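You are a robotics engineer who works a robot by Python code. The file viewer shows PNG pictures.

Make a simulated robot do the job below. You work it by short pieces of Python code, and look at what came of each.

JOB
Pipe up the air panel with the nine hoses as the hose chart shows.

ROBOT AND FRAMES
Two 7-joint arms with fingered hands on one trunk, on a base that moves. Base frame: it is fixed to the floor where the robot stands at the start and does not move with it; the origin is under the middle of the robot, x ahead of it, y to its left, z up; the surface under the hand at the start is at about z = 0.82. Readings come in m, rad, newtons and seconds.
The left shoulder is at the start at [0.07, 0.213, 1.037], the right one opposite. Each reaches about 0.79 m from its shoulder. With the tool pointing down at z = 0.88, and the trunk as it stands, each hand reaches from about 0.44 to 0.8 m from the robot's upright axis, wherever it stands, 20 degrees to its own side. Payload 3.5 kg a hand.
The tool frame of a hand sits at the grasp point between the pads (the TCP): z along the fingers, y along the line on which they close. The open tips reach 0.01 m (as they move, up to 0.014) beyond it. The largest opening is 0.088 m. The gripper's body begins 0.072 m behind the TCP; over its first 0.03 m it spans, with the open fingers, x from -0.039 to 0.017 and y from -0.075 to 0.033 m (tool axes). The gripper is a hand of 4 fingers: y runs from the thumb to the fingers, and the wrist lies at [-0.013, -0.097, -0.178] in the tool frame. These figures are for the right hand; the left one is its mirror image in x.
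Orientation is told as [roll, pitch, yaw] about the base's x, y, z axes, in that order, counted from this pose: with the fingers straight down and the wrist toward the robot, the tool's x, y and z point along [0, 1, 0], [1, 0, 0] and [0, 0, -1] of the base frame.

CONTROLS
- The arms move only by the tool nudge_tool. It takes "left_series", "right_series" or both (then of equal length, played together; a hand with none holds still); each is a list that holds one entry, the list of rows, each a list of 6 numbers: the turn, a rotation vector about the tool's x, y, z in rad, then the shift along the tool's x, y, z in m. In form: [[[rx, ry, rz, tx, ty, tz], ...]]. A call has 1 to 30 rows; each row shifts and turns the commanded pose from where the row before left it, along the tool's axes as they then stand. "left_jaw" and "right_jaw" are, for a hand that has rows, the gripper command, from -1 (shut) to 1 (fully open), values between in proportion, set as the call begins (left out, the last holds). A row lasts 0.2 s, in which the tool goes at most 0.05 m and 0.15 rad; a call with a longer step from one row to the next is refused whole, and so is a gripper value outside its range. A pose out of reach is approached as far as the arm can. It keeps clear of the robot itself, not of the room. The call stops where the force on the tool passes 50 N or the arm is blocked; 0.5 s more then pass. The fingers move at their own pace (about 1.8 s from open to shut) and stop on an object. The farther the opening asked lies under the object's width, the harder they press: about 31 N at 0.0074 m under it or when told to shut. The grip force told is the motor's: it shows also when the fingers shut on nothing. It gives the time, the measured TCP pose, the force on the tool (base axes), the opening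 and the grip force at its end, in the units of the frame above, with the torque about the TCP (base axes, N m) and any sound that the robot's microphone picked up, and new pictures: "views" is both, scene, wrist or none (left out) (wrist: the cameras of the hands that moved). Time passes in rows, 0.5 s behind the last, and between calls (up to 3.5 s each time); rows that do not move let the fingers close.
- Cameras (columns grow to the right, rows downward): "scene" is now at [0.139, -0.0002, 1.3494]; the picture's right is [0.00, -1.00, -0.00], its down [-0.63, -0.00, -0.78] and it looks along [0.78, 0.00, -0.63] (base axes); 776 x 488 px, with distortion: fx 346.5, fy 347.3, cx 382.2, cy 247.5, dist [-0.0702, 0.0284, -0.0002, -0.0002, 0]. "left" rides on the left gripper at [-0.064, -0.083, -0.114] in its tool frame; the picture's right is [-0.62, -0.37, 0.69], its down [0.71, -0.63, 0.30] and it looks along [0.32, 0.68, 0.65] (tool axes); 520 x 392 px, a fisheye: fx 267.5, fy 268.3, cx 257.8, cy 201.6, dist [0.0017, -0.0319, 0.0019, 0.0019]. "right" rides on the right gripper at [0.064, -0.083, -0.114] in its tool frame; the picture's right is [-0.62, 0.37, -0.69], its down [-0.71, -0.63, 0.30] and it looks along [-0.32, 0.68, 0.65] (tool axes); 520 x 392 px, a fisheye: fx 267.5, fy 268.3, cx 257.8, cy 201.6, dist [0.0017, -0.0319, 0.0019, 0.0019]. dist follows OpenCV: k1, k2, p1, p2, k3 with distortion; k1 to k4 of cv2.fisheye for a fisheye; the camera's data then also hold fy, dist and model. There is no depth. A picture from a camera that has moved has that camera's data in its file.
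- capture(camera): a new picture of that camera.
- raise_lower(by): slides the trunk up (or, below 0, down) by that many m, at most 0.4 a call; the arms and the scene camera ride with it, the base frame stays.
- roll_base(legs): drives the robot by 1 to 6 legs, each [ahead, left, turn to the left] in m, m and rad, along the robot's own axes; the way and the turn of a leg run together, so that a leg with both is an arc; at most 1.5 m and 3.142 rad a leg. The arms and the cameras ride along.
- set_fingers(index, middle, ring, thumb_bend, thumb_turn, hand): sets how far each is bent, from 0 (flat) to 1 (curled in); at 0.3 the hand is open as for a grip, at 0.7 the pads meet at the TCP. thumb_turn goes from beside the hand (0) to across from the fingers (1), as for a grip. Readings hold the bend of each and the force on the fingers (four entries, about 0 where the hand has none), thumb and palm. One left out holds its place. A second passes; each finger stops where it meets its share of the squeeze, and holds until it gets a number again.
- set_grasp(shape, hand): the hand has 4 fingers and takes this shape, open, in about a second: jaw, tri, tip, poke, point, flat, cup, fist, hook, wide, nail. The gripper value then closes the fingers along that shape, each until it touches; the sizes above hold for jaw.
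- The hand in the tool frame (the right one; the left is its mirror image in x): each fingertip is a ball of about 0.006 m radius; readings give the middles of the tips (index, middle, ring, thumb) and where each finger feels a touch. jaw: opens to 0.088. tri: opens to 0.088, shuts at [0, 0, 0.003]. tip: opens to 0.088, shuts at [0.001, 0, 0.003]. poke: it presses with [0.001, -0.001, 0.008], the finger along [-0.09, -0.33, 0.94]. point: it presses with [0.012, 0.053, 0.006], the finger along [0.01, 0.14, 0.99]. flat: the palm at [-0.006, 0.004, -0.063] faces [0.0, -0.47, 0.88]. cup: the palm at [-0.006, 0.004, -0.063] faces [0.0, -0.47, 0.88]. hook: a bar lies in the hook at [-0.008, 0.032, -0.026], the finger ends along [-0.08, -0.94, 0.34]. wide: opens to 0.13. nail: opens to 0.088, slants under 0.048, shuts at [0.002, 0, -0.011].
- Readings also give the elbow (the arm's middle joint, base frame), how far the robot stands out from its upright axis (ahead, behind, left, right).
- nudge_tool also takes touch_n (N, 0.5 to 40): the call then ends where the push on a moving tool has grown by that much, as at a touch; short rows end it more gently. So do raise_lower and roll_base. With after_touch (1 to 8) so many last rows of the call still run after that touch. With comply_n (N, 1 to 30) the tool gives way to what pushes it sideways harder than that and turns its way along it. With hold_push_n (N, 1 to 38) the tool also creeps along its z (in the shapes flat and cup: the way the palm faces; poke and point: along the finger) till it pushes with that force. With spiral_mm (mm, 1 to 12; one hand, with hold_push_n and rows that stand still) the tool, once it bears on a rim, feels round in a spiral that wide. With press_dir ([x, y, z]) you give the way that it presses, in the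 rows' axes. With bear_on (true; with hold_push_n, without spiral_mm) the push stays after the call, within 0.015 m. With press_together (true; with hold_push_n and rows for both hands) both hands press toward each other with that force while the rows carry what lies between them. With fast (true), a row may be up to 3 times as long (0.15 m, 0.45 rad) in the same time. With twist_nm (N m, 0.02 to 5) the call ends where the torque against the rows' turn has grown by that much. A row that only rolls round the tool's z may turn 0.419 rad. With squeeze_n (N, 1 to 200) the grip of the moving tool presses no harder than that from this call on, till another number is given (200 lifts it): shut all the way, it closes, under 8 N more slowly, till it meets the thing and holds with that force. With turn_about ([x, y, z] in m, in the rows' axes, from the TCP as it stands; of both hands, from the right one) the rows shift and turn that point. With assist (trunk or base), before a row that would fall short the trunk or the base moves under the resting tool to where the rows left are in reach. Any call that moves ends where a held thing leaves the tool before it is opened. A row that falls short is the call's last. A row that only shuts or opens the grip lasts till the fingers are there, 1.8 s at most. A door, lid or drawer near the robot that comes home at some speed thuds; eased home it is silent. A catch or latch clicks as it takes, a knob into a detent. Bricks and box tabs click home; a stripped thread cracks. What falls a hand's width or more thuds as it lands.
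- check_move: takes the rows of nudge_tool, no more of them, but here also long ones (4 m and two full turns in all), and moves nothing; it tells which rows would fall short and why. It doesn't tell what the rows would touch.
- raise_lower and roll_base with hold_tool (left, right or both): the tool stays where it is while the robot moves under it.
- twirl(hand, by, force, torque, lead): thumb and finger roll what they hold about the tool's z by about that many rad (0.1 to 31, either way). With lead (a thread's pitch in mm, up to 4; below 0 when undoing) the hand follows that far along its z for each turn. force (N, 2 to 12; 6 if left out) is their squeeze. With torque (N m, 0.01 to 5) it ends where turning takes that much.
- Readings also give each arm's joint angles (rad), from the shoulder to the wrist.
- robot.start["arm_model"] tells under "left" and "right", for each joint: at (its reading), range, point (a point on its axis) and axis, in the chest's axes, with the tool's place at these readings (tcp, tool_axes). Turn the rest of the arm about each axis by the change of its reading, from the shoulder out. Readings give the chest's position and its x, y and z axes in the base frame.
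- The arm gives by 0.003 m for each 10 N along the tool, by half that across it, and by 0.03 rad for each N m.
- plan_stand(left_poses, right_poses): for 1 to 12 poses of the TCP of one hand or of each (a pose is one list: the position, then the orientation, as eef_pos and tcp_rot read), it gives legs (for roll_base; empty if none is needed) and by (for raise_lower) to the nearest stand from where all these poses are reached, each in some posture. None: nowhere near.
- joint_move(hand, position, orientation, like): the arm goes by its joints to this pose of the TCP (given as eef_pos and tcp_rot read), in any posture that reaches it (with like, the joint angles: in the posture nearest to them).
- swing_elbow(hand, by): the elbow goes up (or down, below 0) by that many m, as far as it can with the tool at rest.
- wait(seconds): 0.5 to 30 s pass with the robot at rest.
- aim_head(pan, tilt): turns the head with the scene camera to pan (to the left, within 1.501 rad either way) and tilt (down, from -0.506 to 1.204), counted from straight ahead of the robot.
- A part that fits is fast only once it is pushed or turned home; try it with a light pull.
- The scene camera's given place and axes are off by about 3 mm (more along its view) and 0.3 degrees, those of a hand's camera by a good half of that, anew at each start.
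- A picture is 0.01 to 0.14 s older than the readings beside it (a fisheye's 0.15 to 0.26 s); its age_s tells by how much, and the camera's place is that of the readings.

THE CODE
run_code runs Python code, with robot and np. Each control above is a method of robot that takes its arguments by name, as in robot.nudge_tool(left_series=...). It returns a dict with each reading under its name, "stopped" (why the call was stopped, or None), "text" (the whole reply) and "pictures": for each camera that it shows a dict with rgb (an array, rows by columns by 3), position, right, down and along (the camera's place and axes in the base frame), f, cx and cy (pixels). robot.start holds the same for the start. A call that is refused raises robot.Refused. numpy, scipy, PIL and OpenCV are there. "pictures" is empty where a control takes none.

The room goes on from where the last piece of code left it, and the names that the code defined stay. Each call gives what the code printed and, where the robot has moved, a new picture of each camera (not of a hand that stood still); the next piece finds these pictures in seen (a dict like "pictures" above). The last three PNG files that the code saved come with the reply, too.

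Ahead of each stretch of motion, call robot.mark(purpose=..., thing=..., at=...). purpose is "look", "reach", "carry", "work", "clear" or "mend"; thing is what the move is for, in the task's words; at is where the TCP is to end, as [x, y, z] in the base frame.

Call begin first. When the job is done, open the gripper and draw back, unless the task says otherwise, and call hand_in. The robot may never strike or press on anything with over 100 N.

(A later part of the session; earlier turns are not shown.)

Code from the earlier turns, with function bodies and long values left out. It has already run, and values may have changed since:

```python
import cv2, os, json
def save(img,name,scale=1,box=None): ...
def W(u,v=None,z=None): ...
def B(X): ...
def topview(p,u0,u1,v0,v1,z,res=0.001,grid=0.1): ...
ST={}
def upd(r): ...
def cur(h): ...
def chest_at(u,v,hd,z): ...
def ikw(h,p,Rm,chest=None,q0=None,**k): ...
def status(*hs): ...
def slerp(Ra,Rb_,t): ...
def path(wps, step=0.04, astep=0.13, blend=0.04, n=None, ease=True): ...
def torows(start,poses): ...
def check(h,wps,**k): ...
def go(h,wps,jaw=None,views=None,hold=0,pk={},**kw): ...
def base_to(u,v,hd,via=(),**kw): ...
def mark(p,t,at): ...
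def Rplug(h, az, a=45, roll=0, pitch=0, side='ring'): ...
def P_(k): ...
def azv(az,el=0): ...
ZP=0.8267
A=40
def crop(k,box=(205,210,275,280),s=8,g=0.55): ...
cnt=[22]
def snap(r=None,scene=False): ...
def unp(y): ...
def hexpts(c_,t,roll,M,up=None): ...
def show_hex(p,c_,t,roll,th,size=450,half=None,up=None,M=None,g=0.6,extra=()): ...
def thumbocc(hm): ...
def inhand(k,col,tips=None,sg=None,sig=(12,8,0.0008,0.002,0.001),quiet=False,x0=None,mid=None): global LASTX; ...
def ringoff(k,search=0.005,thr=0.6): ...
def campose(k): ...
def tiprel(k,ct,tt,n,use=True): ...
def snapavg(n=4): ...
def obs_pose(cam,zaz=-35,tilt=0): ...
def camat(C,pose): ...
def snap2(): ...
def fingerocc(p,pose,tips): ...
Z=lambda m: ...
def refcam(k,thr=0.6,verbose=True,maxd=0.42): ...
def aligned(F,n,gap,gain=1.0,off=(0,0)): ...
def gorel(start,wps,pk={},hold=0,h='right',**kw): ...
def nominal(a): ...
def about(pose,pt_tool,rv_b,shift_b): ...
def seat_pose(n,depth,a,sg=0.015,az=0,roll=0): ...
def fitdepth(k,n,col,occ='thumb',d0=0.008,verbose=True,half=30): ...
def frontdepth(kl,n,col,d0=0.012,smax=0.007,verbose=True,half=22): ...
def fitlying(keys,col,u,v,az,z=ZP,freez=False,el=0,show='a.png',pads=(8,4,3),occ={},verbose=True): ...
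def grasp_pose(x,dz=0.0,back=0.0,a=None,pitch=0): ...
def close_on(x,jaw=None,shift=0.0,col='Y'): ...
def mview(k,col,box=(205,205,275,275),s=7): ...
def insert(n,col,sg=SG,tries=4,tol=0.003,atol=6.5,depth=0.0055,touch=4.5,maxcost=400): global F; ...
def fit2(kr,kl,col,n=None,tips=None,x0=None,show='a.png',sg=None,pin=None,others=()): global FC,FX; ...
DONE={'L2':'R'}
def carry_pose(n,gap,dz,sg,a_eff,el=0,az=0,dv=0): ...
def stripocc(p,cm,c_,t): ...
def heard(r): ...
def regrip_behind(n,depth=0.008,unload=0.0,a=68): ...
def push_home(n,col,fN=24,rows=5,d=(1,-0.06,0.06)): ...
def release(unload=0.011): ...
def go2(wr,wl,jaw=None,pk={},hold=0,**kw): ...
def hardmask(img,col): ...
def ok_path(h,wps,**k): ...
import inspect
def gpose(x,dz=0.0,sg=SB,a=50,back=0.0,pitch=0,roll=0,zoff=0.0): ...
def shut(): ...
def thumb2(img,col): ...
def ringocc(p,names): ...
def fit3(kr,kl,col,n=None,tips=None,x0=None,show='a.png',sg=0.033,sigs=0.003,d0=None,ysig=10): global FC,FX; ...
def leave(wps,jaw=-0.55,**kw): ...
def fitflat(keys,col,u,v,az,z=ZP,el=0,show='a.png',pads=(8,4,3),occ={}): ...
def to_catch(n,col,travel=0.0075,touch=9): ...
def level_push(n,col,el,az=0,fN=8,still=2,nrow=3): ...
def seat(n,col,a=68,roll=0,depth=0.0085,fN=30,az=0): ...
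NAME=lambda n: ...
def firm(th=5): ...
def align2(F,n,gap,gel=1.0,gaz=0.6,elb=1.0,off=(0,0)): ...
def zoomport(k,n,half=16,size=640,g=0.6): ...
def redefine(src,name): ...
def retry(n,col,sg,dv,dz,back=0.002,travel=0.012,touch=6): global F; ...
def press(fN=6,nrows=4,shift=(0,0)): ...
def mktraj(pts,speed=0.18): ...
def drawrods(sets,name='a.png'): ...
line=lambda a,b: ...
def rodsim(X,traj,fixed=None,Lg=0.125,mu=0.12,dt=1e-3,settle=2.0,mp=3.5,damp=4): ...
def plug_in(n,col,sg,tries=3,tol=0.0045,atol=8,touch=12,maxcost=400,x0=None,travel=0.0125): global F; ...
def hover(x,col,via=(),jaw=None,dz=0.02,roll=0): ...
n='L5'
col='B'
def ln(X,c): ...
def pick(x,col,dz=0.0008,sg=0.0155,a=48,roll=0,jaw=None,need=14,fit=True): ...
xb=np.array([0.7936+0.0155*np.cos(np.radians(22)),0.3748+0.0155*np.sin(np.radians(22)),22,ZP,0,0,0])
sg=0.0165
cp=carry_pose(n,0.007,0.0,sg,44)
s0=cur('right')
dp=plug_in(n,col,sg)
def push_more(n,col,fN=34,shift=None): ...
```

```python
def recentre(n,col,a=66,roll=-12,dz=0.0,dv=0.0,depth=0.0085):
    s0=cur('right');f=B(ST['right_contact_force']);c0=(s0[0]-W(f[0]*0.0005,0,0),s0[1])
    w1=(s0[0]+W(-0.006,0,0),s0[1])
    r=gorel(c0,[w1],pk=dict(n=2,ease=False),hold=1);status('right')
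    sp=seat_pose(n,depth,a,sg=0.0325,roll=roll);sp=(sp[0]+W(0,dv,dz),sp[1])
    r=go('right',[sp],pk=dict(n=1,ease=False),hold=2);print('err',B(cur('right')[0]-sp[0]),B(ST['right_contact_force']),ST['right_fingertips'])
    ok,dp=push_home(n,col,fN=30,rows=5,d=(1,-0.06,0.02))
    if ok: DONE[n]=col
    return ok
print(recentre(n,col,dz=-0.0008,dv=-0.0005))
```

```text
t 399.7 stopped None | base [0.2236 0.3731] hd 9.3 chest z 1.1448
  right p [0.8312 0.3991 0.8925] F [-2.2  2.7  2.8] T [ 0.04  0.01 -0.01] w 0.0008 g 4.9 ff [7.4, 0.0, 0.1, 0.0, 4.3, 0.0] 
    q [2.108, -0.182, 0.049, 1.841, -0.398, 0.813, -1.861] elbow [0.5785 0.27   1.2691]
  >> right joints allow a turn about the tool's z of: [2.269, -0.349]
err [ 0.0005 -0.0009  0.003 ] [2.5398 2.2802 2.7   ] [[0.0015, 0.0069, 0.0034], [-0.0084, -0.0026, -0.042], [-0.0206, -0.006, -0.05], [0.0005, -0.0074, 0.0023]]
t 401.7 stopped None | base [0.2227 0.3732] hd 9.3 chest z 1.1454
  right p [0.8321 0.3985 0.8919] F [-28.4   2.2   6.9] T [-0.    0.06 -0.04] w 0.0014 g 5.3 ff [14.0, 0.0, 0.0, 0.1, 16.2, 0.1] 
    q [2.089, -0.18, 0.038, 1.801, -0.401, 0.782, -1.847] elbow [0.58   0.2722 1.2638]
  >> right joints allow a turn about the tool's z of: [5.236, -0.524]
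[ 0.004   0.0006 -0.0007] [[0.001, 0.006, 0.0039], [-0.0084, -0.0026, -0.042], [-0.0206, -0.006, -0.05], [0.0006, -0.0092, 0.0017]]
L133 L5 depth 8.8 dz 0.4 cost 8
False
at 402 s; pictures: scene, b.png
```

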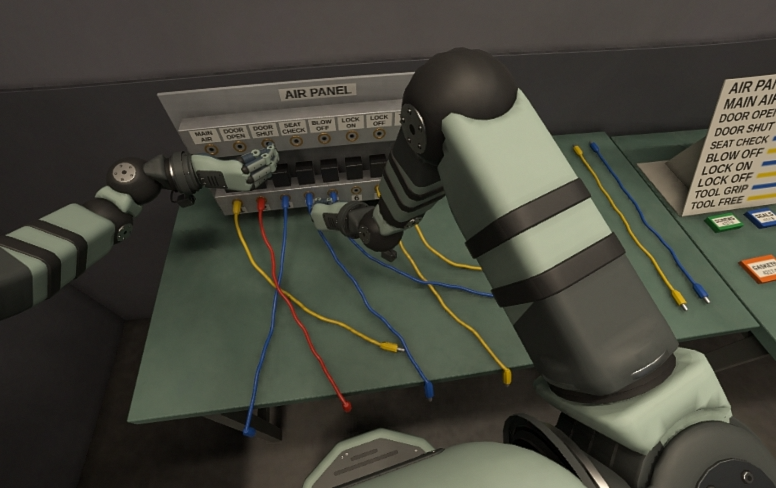

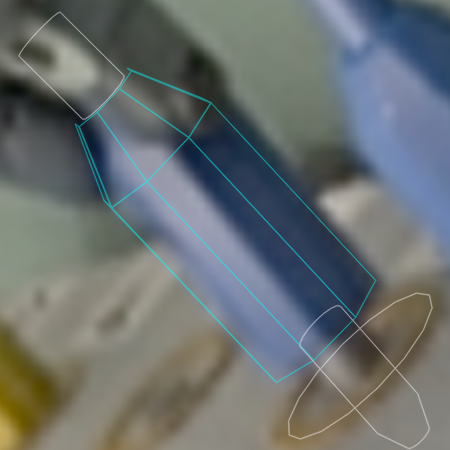

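```python
def seat(n,col,a=67,roll=-8,depth=0.0085,fN=30,az=0,dz=-0.0005,dv=-0.0005,jaw=-0.52):
    s0=cur('right');f=B(ST['right_contact_force']);c0=(s0[0]-W(f)*0.00045,s0[1])
    sp=seat_pose(n,depth,a,sg=0.0325,roll=roll,az=az);sp=(sp[0]+W(0,dv,dz),sp[1])
    mark('work','push the hose plug home in '+NAME(n),sp[0]+W(0.006,0,0))
    w1=(s0[0]+W(-0.001,0,0),s0[1])
    rows=torows(c0,path([c0,w1],n=2,ease=False)+path([w1,sp],step=0.01,astep=0.13))+[[0.]*6]*2
    r=upd(robot.nudge_tool(right_series=[rows],right_jaw=jaw,squeeze_n=200))
    e=B(cur('right')[0]-sp[0]);print('regrip err',e,r['stopped'])
    if r['stopped'] or np.linalg.norm(e)>0.004: r=go('right',[sp],pk=dict(n=1,ease=False),hold=2);print('regrip err',B(cur('right')[0]-sp[0]))
    kr,kl=snap2();dp,im=frontdepth(kl,n,col,d0=0.008);save(np.hstack([cv2.resize(crop(kr,(195,220,285,310),5),(450,450)),im]),'c.png')
    if not 0.005<dp<0.012: print('plug not at the catch');return False
    e=B(cur('right')[0]-sp[0]);s1=cur('right')
    rows=torows(s1,[(s1[0]-W(0,e[1],e[2])*0.8,s1[1])])+[[0.]*6] if np.hypot(*e[1:])>0.001 else [[0.]*6]
    r=upd(robot.nudge_tool(right_series=[rows],right_jaw=-1));print('w',ST['right_width'],ST['right_finger forces'],ST['right_touch'],'err',B(cur('right')[0]-sp[0]),B(ST['right_contact_force']))
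    ok,dp=push_home(n,col,fN=fN,rows=5,d=(1,-0.05,0.04))
    if ok: DONE[n]=col
    return ok
print(seat(n,col,a=67,roll=-8,jaw=-0.6))
```

```text
regrip err [ 0.0048 -0.0029  0.0011] None
regrip err [-0.0001  0.0005  0.0008]
L134 L5 depth 8.8 dz 0.6 cost 11
w 0.0 [0.5, 0.0, 0.0, 0.1, 0.7, 0.0] [[-0.0001, 0.0018, 0.0083], None, None, [-0.0008, -0.0073, 0.008]] err [-0.0014  0.0008  0.0014] [-1.6103 -0.0834  0.8   ]
t 406.7 stopped None | base [0.2229 0.3731] hd 9.3 chest z 1.1456
  right p [0.8324 0.4007 0.8904] F [-27.3  -2.2   3.3] T [-0.01  0.06 -0.09] w 0.0 g 4.6 ff [7.2, 0.1, 0.1, 0.0, 9.3, 0.1] 
    q [2.054, -0.173, -0.002, 1.789, -0.522, 0.831, -1.887] elbow [0.5885 0.2647 1.2547]
  >> right joints allow a turn about the tool's z of: [5.061, -0.524]
  >> heard: snap
[ 0.0063  0.0012 -0.0009] [[0.0015, 0.0038, 0.0037], [-0.0071, -0.0029, -0.0414], [-0.0211, -0.0059, -0.0492], [0.0004, -0.011, 0.0026]]
L135 L5 depth 12.7 dz 0.9 cost 11
True
at 407 s; pictures: scene, right, c.png, b.png
```

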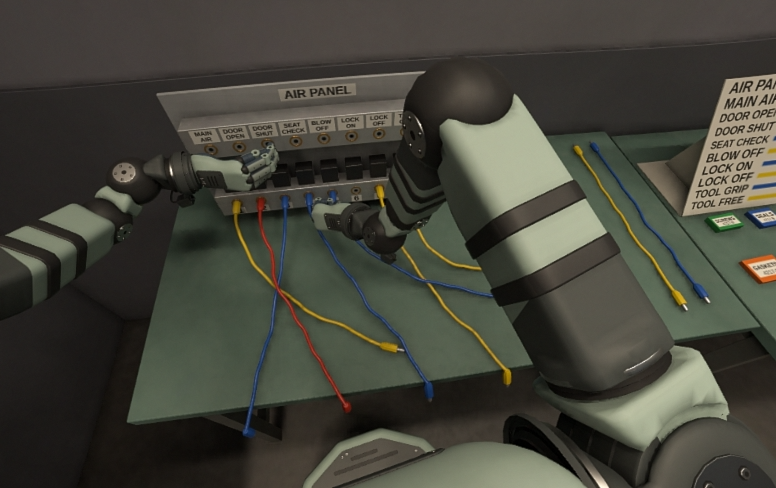

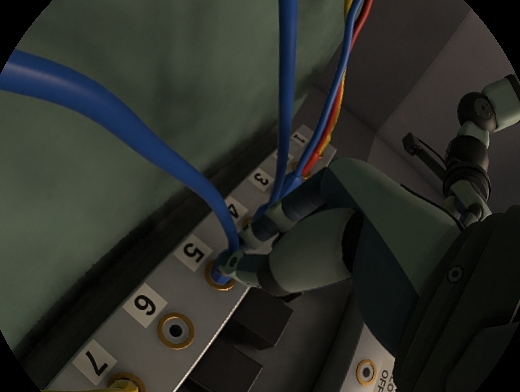

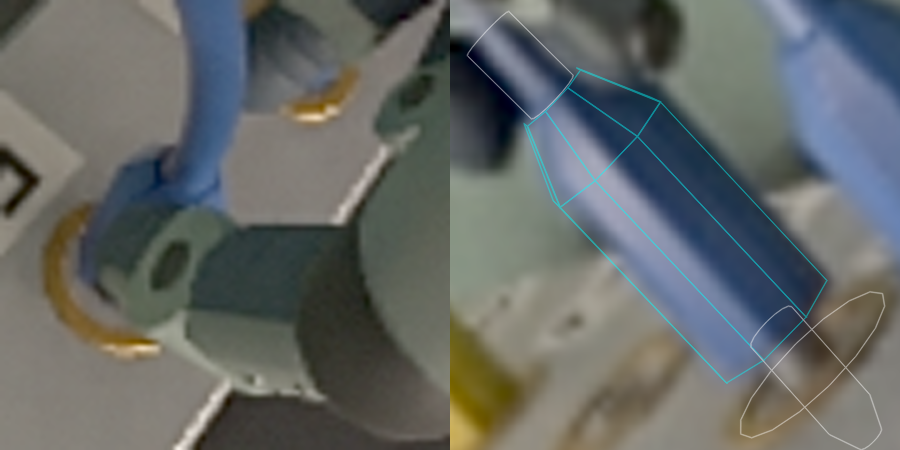

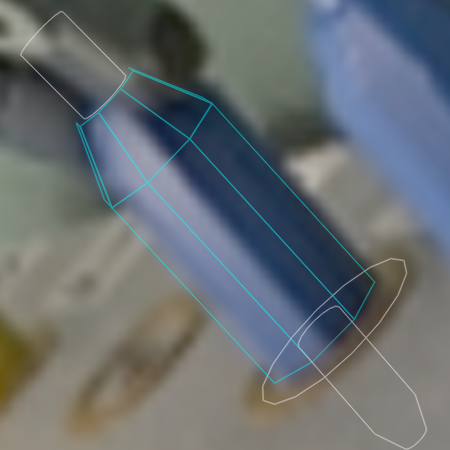

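```python
src=inspect.getsource(seat).replace('sg=0.0325','sg=0.034').replace('dz=-0.0005,dv=-0.0005','dz=-0.001,dv=-0.0003');redefine(src,'seat')
xy=np.array([1.01,-0.26,-18,ZP,0,0,0])
g=grasp_pose(xy)
for v0 in(0.0,-0.04,-0.08,-0.12):
    q,e,el=ikw('right',*g,chest=chest_at(0.229,v0,10,1.143),q0=[1.55,0.36,0.06,0.6,-0.74,-0.16,-1.6]);print(v0,np.round(q,2),np.round(e,4),el,'wrist',B(g[0]+g[1]@np.array([-0.013,-0.097,-0.178])))
Rm=Rplug('right',-8,48)
w=(W(0.80,0.33,0.97),Rm)
mark('clear','let go of the blue hose at port 5',w[0])
r=leave([(W(0.795,0.39,0.95),slerp(cur('right')[1],Rm,0.5)),w],jaw=-0.54,squeeze_n=20);status('right')
mark('reach','far plug of the yellow hose for port 9',g[0])
r=base_to(0.225,-0.08,10);status('right')
k=snap(r,scene=True);i=cnt[0]
save(topview(P_('S%d'%i),0.42,1.1,-0.6,0.6,0.826),'c.png')
```

```text
0.0 [ 1.59  0.47  0.    0.75 -0.62 -0.   -1.56] 0.0001 [ 0.6151 -0.2842  1.1214] wrist [ 0.8471 -0.309   0.9581]
-0.04 [ 1.64  0.39 -0.01  0.85 -0.56  0.07 -1.55] 0.0 [ 0.6218 -0.3015  1.1351] wrist [ 0.8471 -0.309   0.9581]
-0.08 [ 1.67  0.31 -0.01  0.91 -0.5   0.13 -1.52] 0.0001 [ 0.6262 -0.3174  1.1434] wrist [ 0.8471 -0.309   0.9581]
-0.12 [ 1.68  0.23  0.    0.93 -0.43  0.16 -1.48] 0.0002 [ 0.6284 -0.3332  1.1474] wrist [ 0.8471 -0.309   0.9581]
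t 408.7 stopped None | base [0.2231 0.3731] hd 9.3 chest z 1.1459
  right p [0.8002 0.3273 0.9707] F [0.2 0.2 0.8] T [ 0.01 -0.01  0.01] w 0.0222 g 0.1 ff [0.1, 0.1, 0.0, 0.1, 0.0, 0.0] 
    q [2.45, 0.044, -0.038, 2.094, -0.527, 0.527, -1.679] elbow [0.5338 0.1935 1.3536]
  >> right joints allow a turn about the tool's z of: [1.92, -1.047]
t 411.3 stopped None | base [ 0.2305 -0.0886] hd 10.5 chest z 1.1462
  right p [ 0.8065 -0.128   0.97  ] F [ 0.3  0.1 -0.6] T [ 0.04 -0.01  0.  ] w 0.0222 g 0.1 ff [0.0, 0.0, 0.0, 0.0, 0.0, 0.0] 
    q [2.449, 0.042, -0.037, 2.093, -0.525, 0.529, -1.679] elbow [ 0.5457 -0.2614  1.3537]
at 411 s; pictures: scene, right, left, c.png
```

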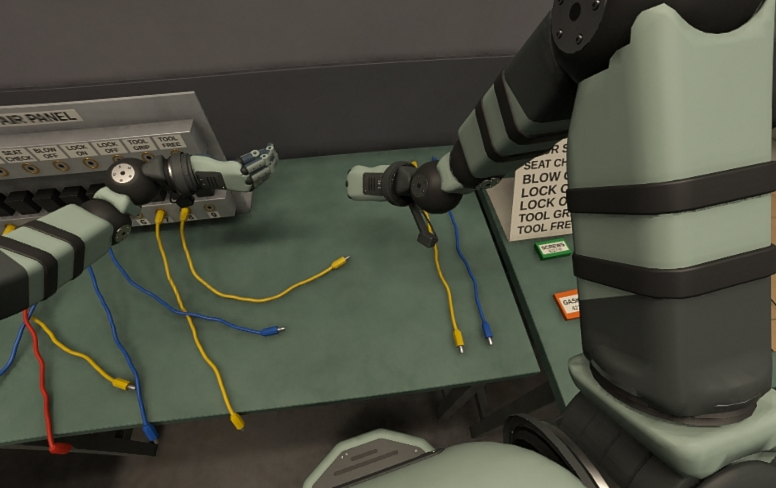

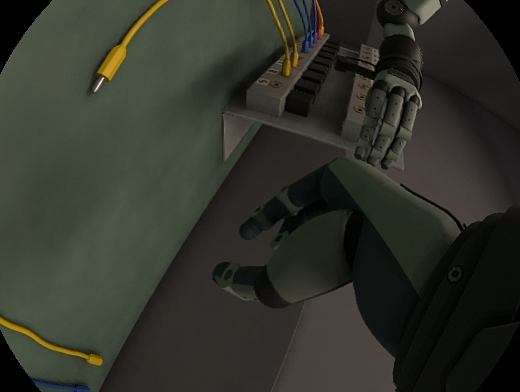

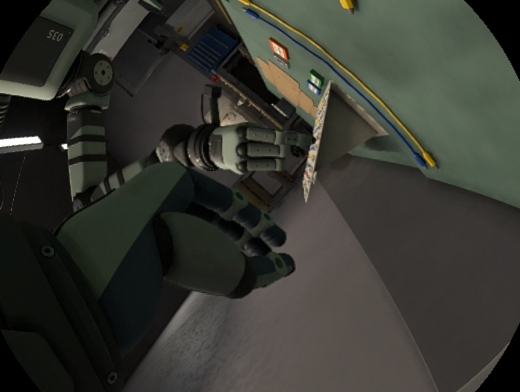

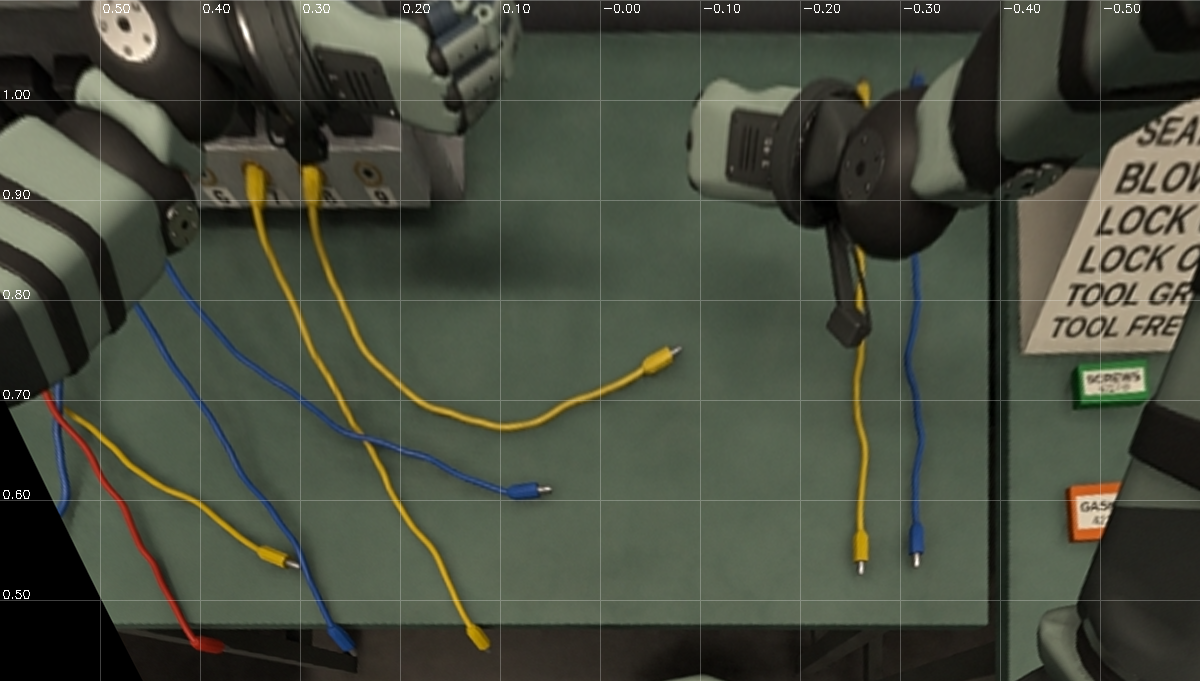

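```python
xy=fitflat(['R%d'%i],'Y',1.01,-0.262,0,show='c.png')
def yawed(x,daz,sg=0.0155):
    g=x[:2]-azv(x[2])[:2]*sg;y=x.copy();y[2]+=daz;y[:2]=g+azv(y[2])[:2]*sg;return y
def hover(x,col,via=(),jaw=None,dz=0.02,haz=None):
    h=gpose(x if haz is None else yawed(x,haz-x[2]),dz=dz+0.0006,sg=0.0155,a=48);wps=list(via)+[h]
    if not ok_path('right',wps): check('right',wps);return None
    r=go('right',wps,hold=2,jaw=jaw,pk=dict(step=0.04,blend=0.05));status('right')
    if r['stopped']: return None
    k=snap();x2=fitflat([k],col,*x[:3],show='b.png')
    if np.hypot(*(x2-x)[:2])>0.014 or abs(x2[2]-x[2])>15: print('fit far off');return None
    x2[2]=(x2[2]+x[2])/2
    return x2
if np.hypot(xy[0]-1.01,xy[1]+0.262)<0.015:
    xy2=hover(xy,'Y',via=[(W(0.91,-0.23,0.91),Rplug('right',-12,48))],haz=-10)
    if xy2 is not None: print(pick(yawed(xy2,-10-xy2[2]),'Y',dz=0.0013))
```

```text
plug [ 1.0053 -0.2673 -0.7414 -4.6655 -5.1819] cost 16
t 414.1 stopped None | base [ 0.2305 -0.0885] hd 10.5 chest z 1.1401
  right p [ 0.9868 -0.2652  0.851 ] F [-0.6  0.2  0.3] T [-0.01  0.03  0.01] w 0.0222 g 0.0 ff [0.1, 0.0, 0.0, 0.1, 0.0, 0.0] 
    q [1.756, 0.342, -0.117, 0.979, -0.682, 0.086, -1.588] elbow [ 0.6259 -0.3344  1.1647]
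  >> right joints allow a turn about the tool's z of: [3.665, -1.396]
plug [  1.0119  -0.2578  -1.5528  23.0737 -16.2162] cost 148
aim err [-0.0014  0.0012 -0.0003] F [-0.0109 -0.5098 -0.2   ] [0.1, 0.0, 0.1, 0.0, 0.0, 0.1]
  g 19.7 [17.6, 0.0, 0.0, 0.1, 17.6, 0.0]
t 417.1 stopped None | base [ 0.2305 -0.0885] hd 10.5 chest z 1.1401
  right p [ 0.9929 -0.2561  0.8303] F [-0.5 -0.1 -0.1] T [-0.04  0.04 -0.02] w 0.0109 g 19.7 ff [17.6, 0.0, 0.0, 0.1, 17.6, 0.0] 
    q [1.658, 0.332, -0.082, 0.848, -0.672, 0.051, -1.552] elbow [ 0.623  -0.3333  1.1359]
  >> right joints allow a turn about the tool's z of: [3.142, -0.873]
[[0.0013, 0.011, 0.0029], [-0.0075, -0.003, -0.0452], [-0.021, -0.0069, -0.0505], [-0.0009, -0.0089, 0.0013]] [[-0.0006, 0.0078, 0.0038], None, None, [-0.0001, -0.0063, 0.0023]]
R138 pitch 6.5 yaw 1.7 dy 1.2 dw 1.4 s 14.6 roll -2 hose -4 9 cost 95 sd [0.9 1.6] tip [-18.5   3.1  23.8]
True
at 417 s; pictures: scene, right, c.png, b.png, a.png
```

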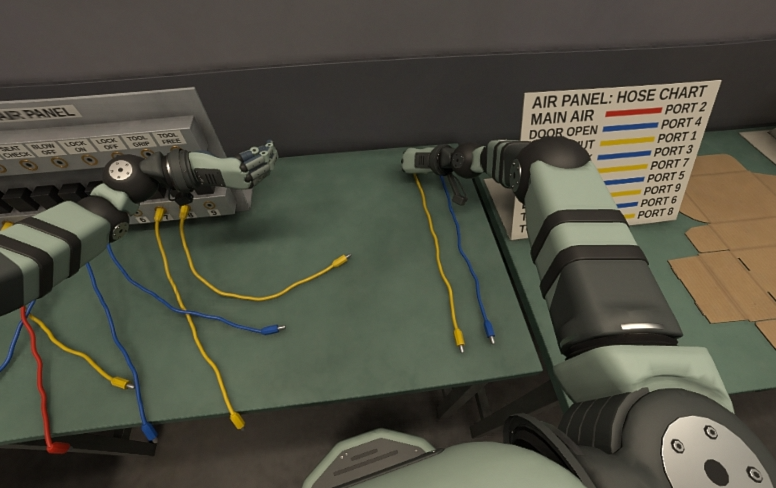

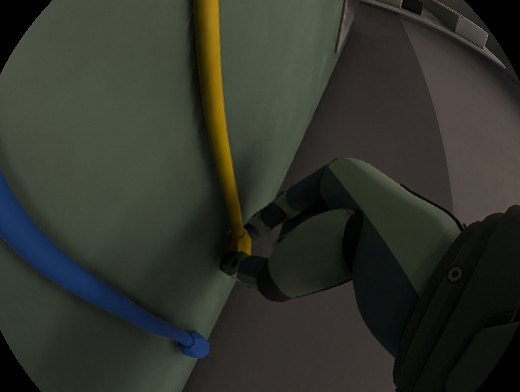

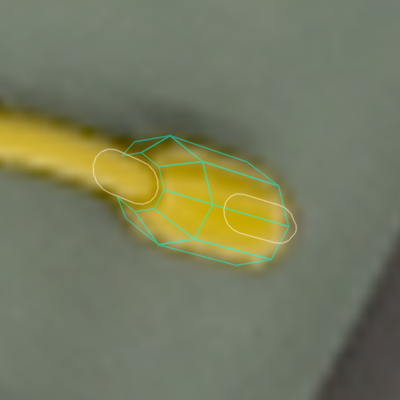

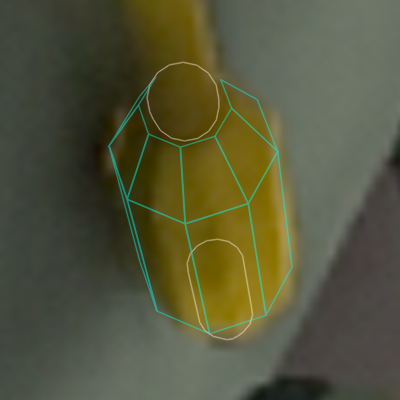

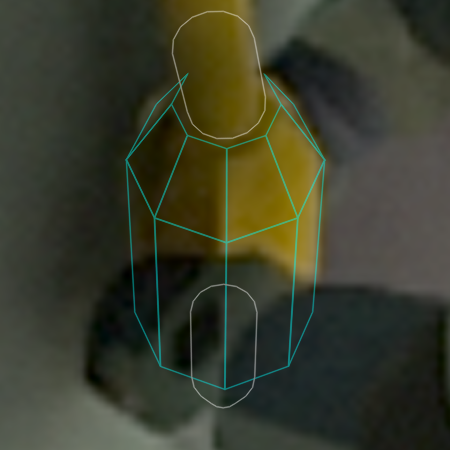

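```python
def approach(n,col,sg):
    kr,kl=snap2();ct,tt,im=inhand(kr,col,sg=sg,sig=(15,1.0,0.0008,0.002,0.002))
    a_eff=float(np.clip(A+LASTX[0],36,52));sg=(sg+LASTX[4])/2
    cp=carry_pose(n,0.0075,0.0,sg,a_eff,dv=-0.0005)
    r=go('right',[(cp[0]+W(-0.02,-0.003,0.008),cp[1]),cp],pk=dict(step=0.025,blend=0.02),hold=2);status('right')
    if r['stopped']: return None
    return plug_in(n,col,sg,x0=list(LASTX)+[0,0])
n='L9';col='Y'
mark('carry','yellow hose plug to port 9',carry_pose(n,0.007,0,0.016,46)[0])
s0=cur('right')
wps=[(s0[0]+W(-0.006,0.002,0.035),s0[1]),(W(0.92,-0.22,0.96),Rplug('right',0,48,pitch=15)),(W(0.82,-0.15,0.99),Rplug('right',10,48,pitch=20)),(W(0.785,-0.105,0.96),Rplug('right',12,48,pitch=14))]
if ok_path('right',wps):
    r=go('right',wps,pk=dict(step=0.035,blend=0.06));status('right')
    if not r['stopped'] and firm():
        r=base_to(0.219,0.175,10);status('right')
        if not r['stopped'] and firm():
            dp=approach(n,col,0.0155);print(dp)
            if dp and dp>0.0055: print(seat(n,col))
else: check('right',wps)
```

```text
t 420.6 stopped None | base [ 0.2305 -0.0885] hd 10.5 chest z 1.1397
  right p [ 0.7872 -0.1057  0.959 ] F [ 0.5  0.2 -1.1] T [-0.01 -0.01  0.  ] w 0.0109 g 20.2 ff [17.3, 0.0, 0.1, 0.0, 17.3, 0.1] 
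    q [2.253, 0.129, -0.161, 2.082, -1.07, 0.515, -2.395] elbow [ 0.5847 -0.2834  1.3019]
  >> right joints allow a turn about the tool's z of: [2.443, -0.698]
t 423.1 stopped None | base [0.2149 0.1788] hd 9.6 chest z 1.1397
  right p [0.7758 0.156  0.9576] F [-0.2  0.2 -0.6] T [ 0.02 -0.03  0.01] w 0.0106 g 19.7 ff [18.0, 0.0, 0.0, 0.0, 18.1, 0.0] 
    q [2.258, 0.124, -0.161, 2.086, -1.063, 0.515, -2.389] elbow [ 0.5691 -0.0174  1.3035]
R139 pitch 2.6 yaw -0.1 dy 0.4 dw 1.0 s 13.7 roll 11 hose 12 29 cost 34 sd [0.8 0.9] tip [-18.5   1.5  21.6]
t 425.5 stopped None | base [0.2149 0.1788] hd 9.6 chest z 1.1397
  right p [0.8301 0.1968 0.8935] F [ 0.3  0.5 -0.4] T [ 0.   -0.01  0.  ] w 0.0107 g 19.8 ff [18.0, 0.0, 0.1, 0.1, 18.2, 0.0] 
    q [2.155, -0.07, -0.021, 1.714, -0.567, 0.368, -1.569] elbow [0.5787 0.0451 1.281 ]
  >> right joints allow a turn about the tool's z of: [2.967, -1.047]
R140 pitch 4.1 yaw -0.3 dy -0.1 dw 1.2 s 14.1 gapL [-0.4  1.1] cost 124 | tip rel L9 [-9.   0.1 -0.9] az -0.5 el -1.2
t 427.5 stopped None | base [0.2148 0.1788] hd 9.6 chest z 1.1411
  right p [0.8471 0.1977 0.8931] F [-6.7 -1.5  0.1] T [-0.    0.01 -0.02] w 0.011 g 20.3 ff [17.8, 0.1, 0.1, 0.1, 20.1, 0.0] 
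    q [2.115, -0.058, -0.028, 1.62, -0.576, 0.319, -1.559] elbow [0.583  0.0399 1.2711]
  >> right joints allow a turn about the tool's z of: [3.142, -1.222]
R141 pitch 1.2 yaw -1.5 dy 1.0 dw 0.6 s 11.7 gapL [-0.2  0.5] cost 129 | tip rel L9 [7.4 0.5 0.6] az -1.0 el 2.2
L141 L9 depth 7.3 dz 0.7 cost 47
0.0073274981747855185
regrip err [-0.0008 -0.0002 -0.0008] None
L142 L9 depth 7.4 dz 0.5 cost 14
w 0.0023 [1.6, 0.1, 0.0, 0.1, 1.5, 0.0] [[-0.0005, 0.0032, 0.0057], None, None, [-0.0002, -0.0052, 0.006]] err [-0.0009 -0.0001 -0.0004] [-0.6258  0.0918  0.2   ]
t 432.6 stopped None | base [0.2147 0.1789] hd 9.6 chest z 1.1414
  right p [0.8343 0.1994 0.8903] F [-20.9   0.8   3.4] T [ 0.02  0.03 -0.05] w 0.0026 g 4.5 ff [8.8, 0.0, 0.0, 0.0, 9.0, 0.0] 
    q [2.061, -0.162, -0.019, 1.784, -0.529, 0.822, -1.887] elbow [0.578  0.0737 1.2545]
  >> right joints allow a turn about the tool's z of: [5.061, -0.524]
  >> heard: snap
[0.0094 0.0008 0.0013] [[0.0007, 0.0059, 0.003], [-0.0067, -0.0029, -0.0421], [-0.0208, -0.005, -0.0491], [0.0011, -0.0105, 0.0031]]
L143 L9 depth 10.2 dz 0.4 cost 10
True
at 433 s; pictures: scene, right, left, a.png, c.png, b.png
```

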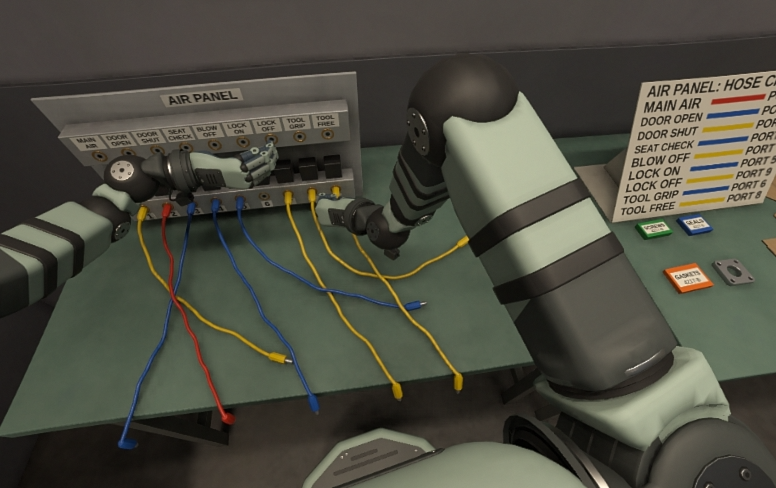

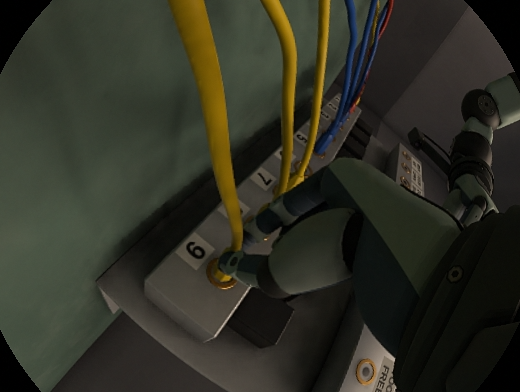

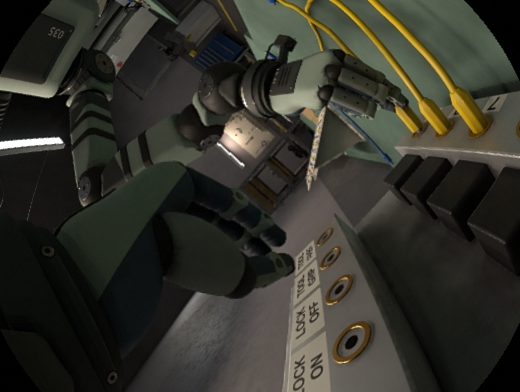

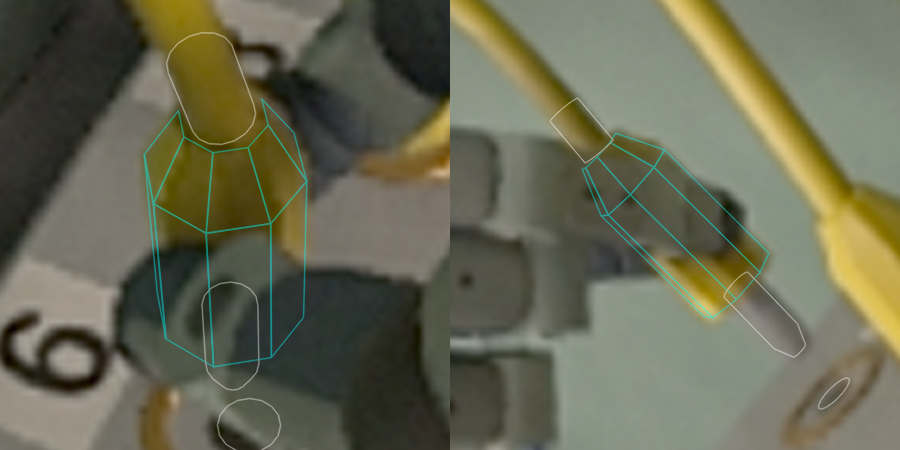

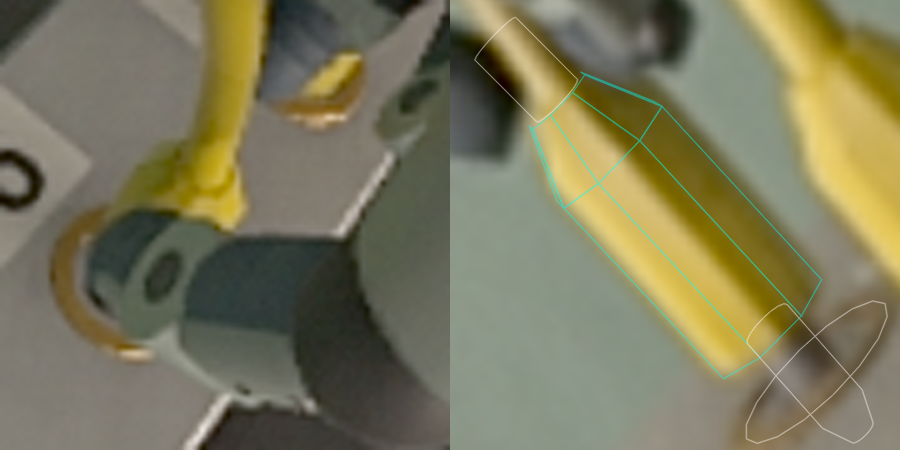

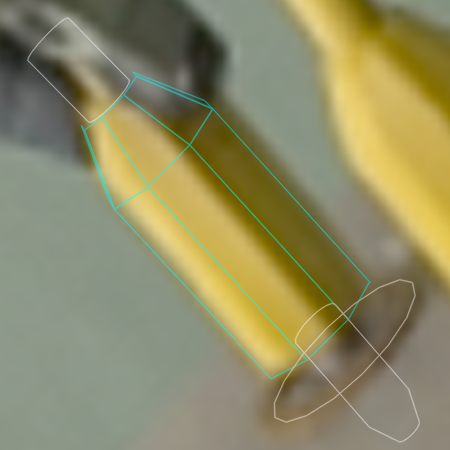

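```python
kr,kl=snap2();dp,im=frontdepth(kl,n,col,smax=0.005);save(im,'b.png');print(ST['right_contact_force'])
for m in('L8','L7'): frontdepth(kl,m,'Y',d0=0.014,smax=0.005)
```

```text
L144 L9 depth 10.2 dz 0.6 cost 7
[-20.4, 4.4, 3.4]
L144 L8 depth 15.3 dz 1.6 cost 35
L144 L7 depth 15.8 dz 1.8 cost 164
at 433 s; pictures: b.png
```

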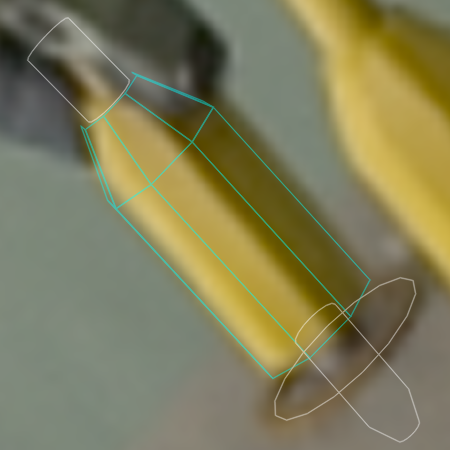

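```python
ok,dp=push_home(n,col,fN=27,rows=2,d=(1,-0.03,0.03));print(ok,dp)
```

```text
t 433.2 stopped None | base [0.2148 0.1789] hd 9.6 chest z 1.1416
  right p [0.8351 0.1985 0.889 ] F [-24.6  -1.1   2.7] T [-0.01  0.04 -0.08] w 0.0029 g 4.8 ff [11.1, 0.1, 0.0, 0.0, 12.4, 0.0] 
    q [2.058, -0.161, -0.019, 1.775, -0.524, 0.813, -1.88] elbow [0.5801 0.0721 1.2503]
  >> right joints allow a turn about the tool's z of: [5.061, -0.524]
[ 0.0009 -0.001  -0.0013] [[0.0007, 0.0059, 0.003], [-0.0067, -0.0029, -0.0421], [-0.0208, -0.005, -0.0491], [0.0011, -0.0105, 0.0031]]
L145 L9 depth 14.9 dz 0.6 cost 11
False 0.01489372297113061
at 433 s; pictures: scene, b.png
```

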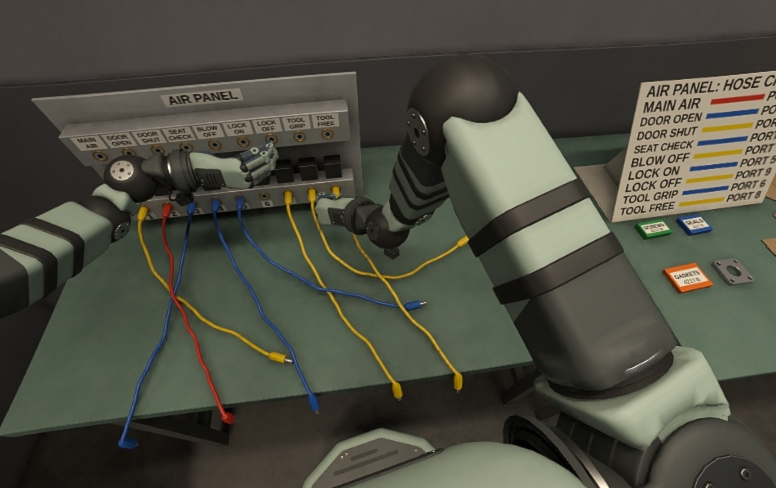

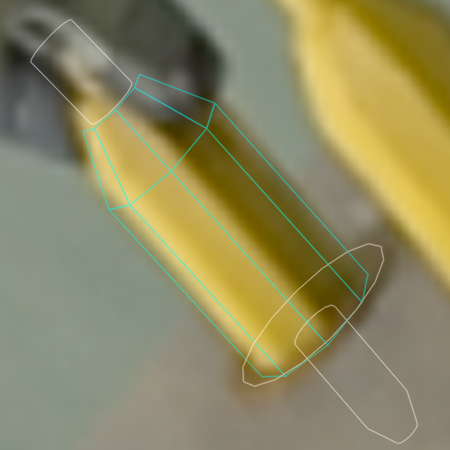

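```python
xb=np.array([1.02,-0.316,0,ZP,0,0,0])
g=gpose(yawed(xb,-18),sg=0.0155,a=48)
for v0 in(-0.04,-0.08,-0.12):
    q,e,el=ikw('right',*g,chest=chest_at(0.229,v0,10,1.143),q0=[1.55,0.36,0.06,0.6,-0.74,-0.16,-1.6]);print(v0,np.round(q,2),np.round(e,4),el,'wrist',B(g[0]+g[1]@np.array([-0.013,-0.097,-0.178])))
Rm=Rplug('right',-14,48)
w=(W(0.80,0.10,0.965),Rm)
mark('clear','let go of the yellow hose at port 9',w[0])
r=leave([(W(0.795,0.19,0.95),slerp(cur('right')[1],Rm,0.5)),w],jaw=-0.52,squeeze_n=20);status('right')
mark('reach','far plug of the blue hose for port 6',g[0])
r=base_to(0.222,-0.08,10);status('right')
k=snap(r,scene=True);i=cnt[0]
save(topview(P_('S%d'%i),0.42,1.1,-0.6,0.6,0.826),'c.png')
xb=fitflat(['S%d'%i],'B',*xb[:3],show='a.png')
```

```text
-0.04 [ 1.49  0.51  0.07  0.55 -0.65 -0.11 -1.53] 0.0001 [ 0.6087 -0.3333  1.0946] wrist [ 0.8549 -0.3694  0.9575]
-0.08 [ 1.58  0.43  0.02  0.71 -0.59 -0.01 -1.54] 0.0001 [ 0.618  -0.3526  1.1169] wrist [ 0.8549 -0.3694  0.9575]
-0.12 [ 1.62  0.35  0.01  0.8  -0.52  0.06 -1.52] 0.0001 [ 0.6239 -0.3696  1.1292] wrist [ 0.8549 -0.3694  0.9575]
t 435.4 stopped None | base [0.2148 0.1789] hd 9.6 chest z 1.1421
  right p [0.8003 0.0985 0.9662] F [ 0.3 -0.5  0.4] T [-0.01  0.02 -0.01] w 0.0219 g 0.2 ff [0.0, 0.1, 0.0, 0.1, 0.0, 0.1] 
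    q [2.466, 0.096, -0.065, 2.115, -0.464, 0.557, -1.646] elbow [ 0.5279 -0.0124  1.3541]
  >> right joints allow a turn about the tool's z of: [1.745, -1.222]
t 437.7 stopped None | base [ 0.2222 -0.0768] hd 10.1 chest z 1.1409
  right p [ 0.8074 -0.1538  0.9668] F [ 0.9 -0.7 -0.7] T [ 0.   -0.01 -0.03] w 0.0219 g 0.1 ff [0.0, 0.0, 0.1, 0.0, 0.0, 0.1] 
    q [2.468, 0.094, -0.065, 2.117, -0.461, 0.559, -1.641] elbow [ 0.539  -0.27    1.3514]
plug [  1.0197  -0.3178  -7.8981 -12.1405 -41.5016] cost 40
at 438 s; pictures: scene, right, left, c.png, a.png
```

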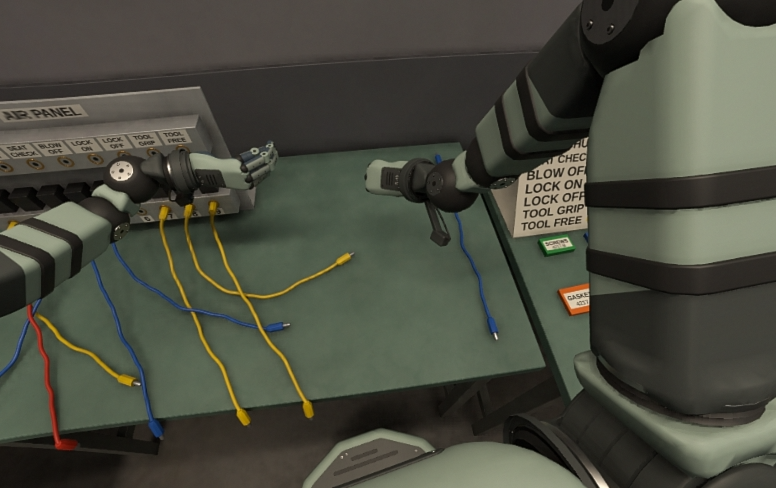

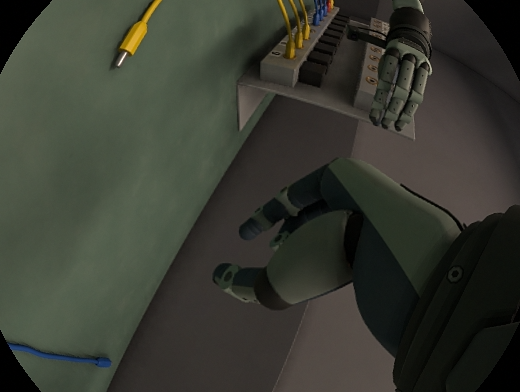

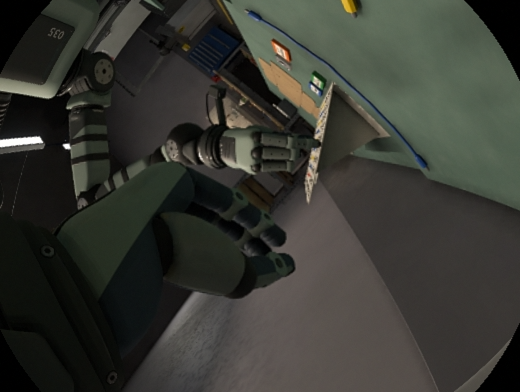

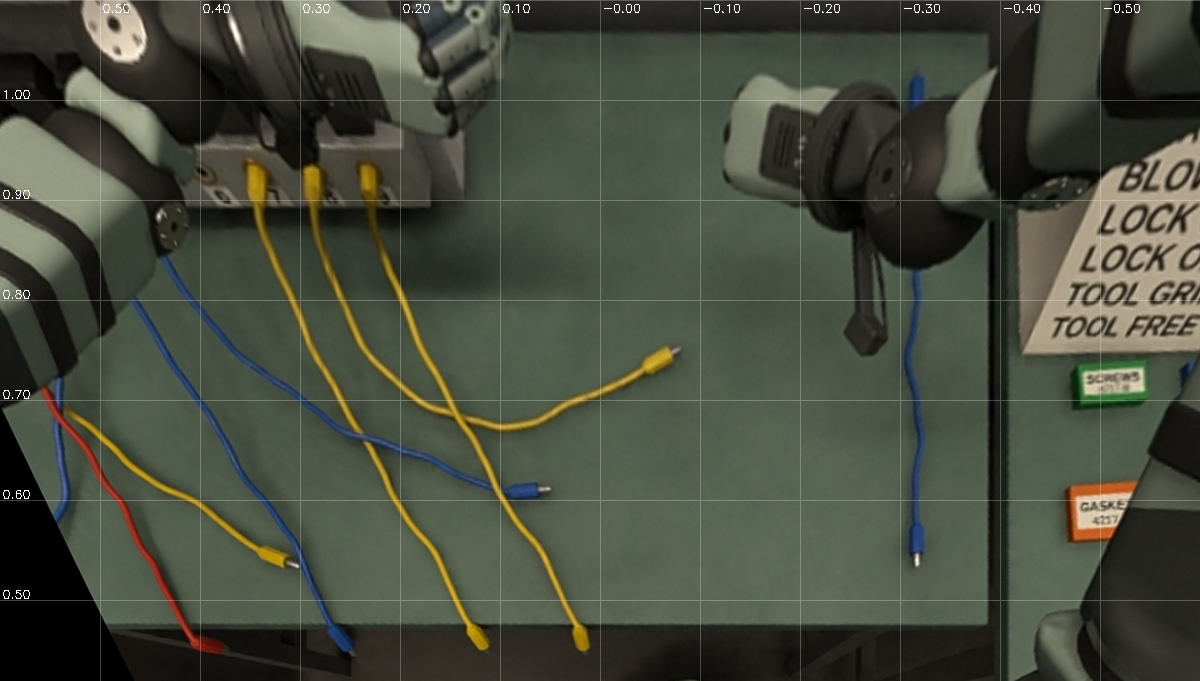

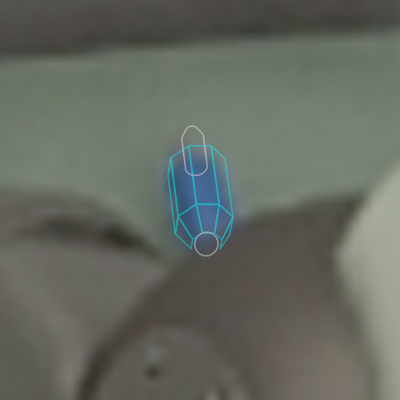

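```python
xb=fitflat(['R%d'%i],'B',1.018,-0.318,-2,show='c.png');xb[:3]=(xb[:3]+np.array([1.0197,-0.3178,-2]))/2
xb2=hover(xb,'B',via=[(W(0.92,-0.265,0.91),Rplug('right',-24,48))],haz=-21)
if xb2 is not None: print(pick(yawed(xb2,-21-xb2[2]),'B',dz=0.0013))
```

```text
plug [ 1.0141 -0.3179 -0.9933 -3.7425  1.4531] cost 17
t 440.8 stopped None | base [ 0.2222 -0.0769] hd 10.1 chest z 1.1417
  right p [ 0.9993 -0.3155  0.8506] F [ 0.9  0.4 -0.5] T [0.   0.03 0.01] w 0.0219 g 0.0 ff [0.1, 0.0, 0.0, 0.0, 0.1, 0.0] 
    q [1.726, 0.384, -0.124, 0.897, -0.576, 0.096, -1.457] elbow [ 0.615  -0.3412  1.153 ]
  >> right joints allow a turn about the tool's z of: [2.618, -0.698]
plug [ 1.0162 -0.315   1.7419 -0.8607 -6.8289] cost 127
aim err [-0.0004 -0.0014 -0.0005] F [-0.5207 -0.4989  0.1   ] [0.1, 0.0, 0.1, 0.1, 0.0, 0.1]
  g 20.3 [17.6, 0.0, 0.0, 0.0, 17.6, 0.0]
t 443.2 stopped None | base [ 0.2222 -0.0769] hd 10.1 chest z 1.1417
  right p [ 0.9982 -0.3158  0.8305] F [-0.6 -0.1 -0.3] T [-0.02 -0.    0.04] w 0.0114 g 20.3 ff [17.6, 0.0, 0.0, 0.0, 17.6, 0.0] 
    q [1.658, 0.384, -0.108, 0.841, -0.578, 0.108, -1.452] elbow [ 0.6217 -0.3389  1.1379]
  >> right joints allow a turn about the tool's z of: [2.618, -0.698]
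[[0.0007, 0.0092, 0.0032], [-0.0067, -0.0031, -0.0443], [-0.0211, -0.0049, -0.0501], [0.0, -0.0119, 0.0011]] [[0.0002, 0.0055, 0.0026], None, None, [0.0004, -0.0081, 0.0017]]
R148 pitch 6.7 yaw -3.9 dy 2.4 dw 1.4 s 21.3 roll -17 hose -16 8 cost 106 sd [1.6 1.9] tip [-22.7  -1.3  28.8]
True
at 443 s; pictures: scene, right, c.png, b.png, a.png
```

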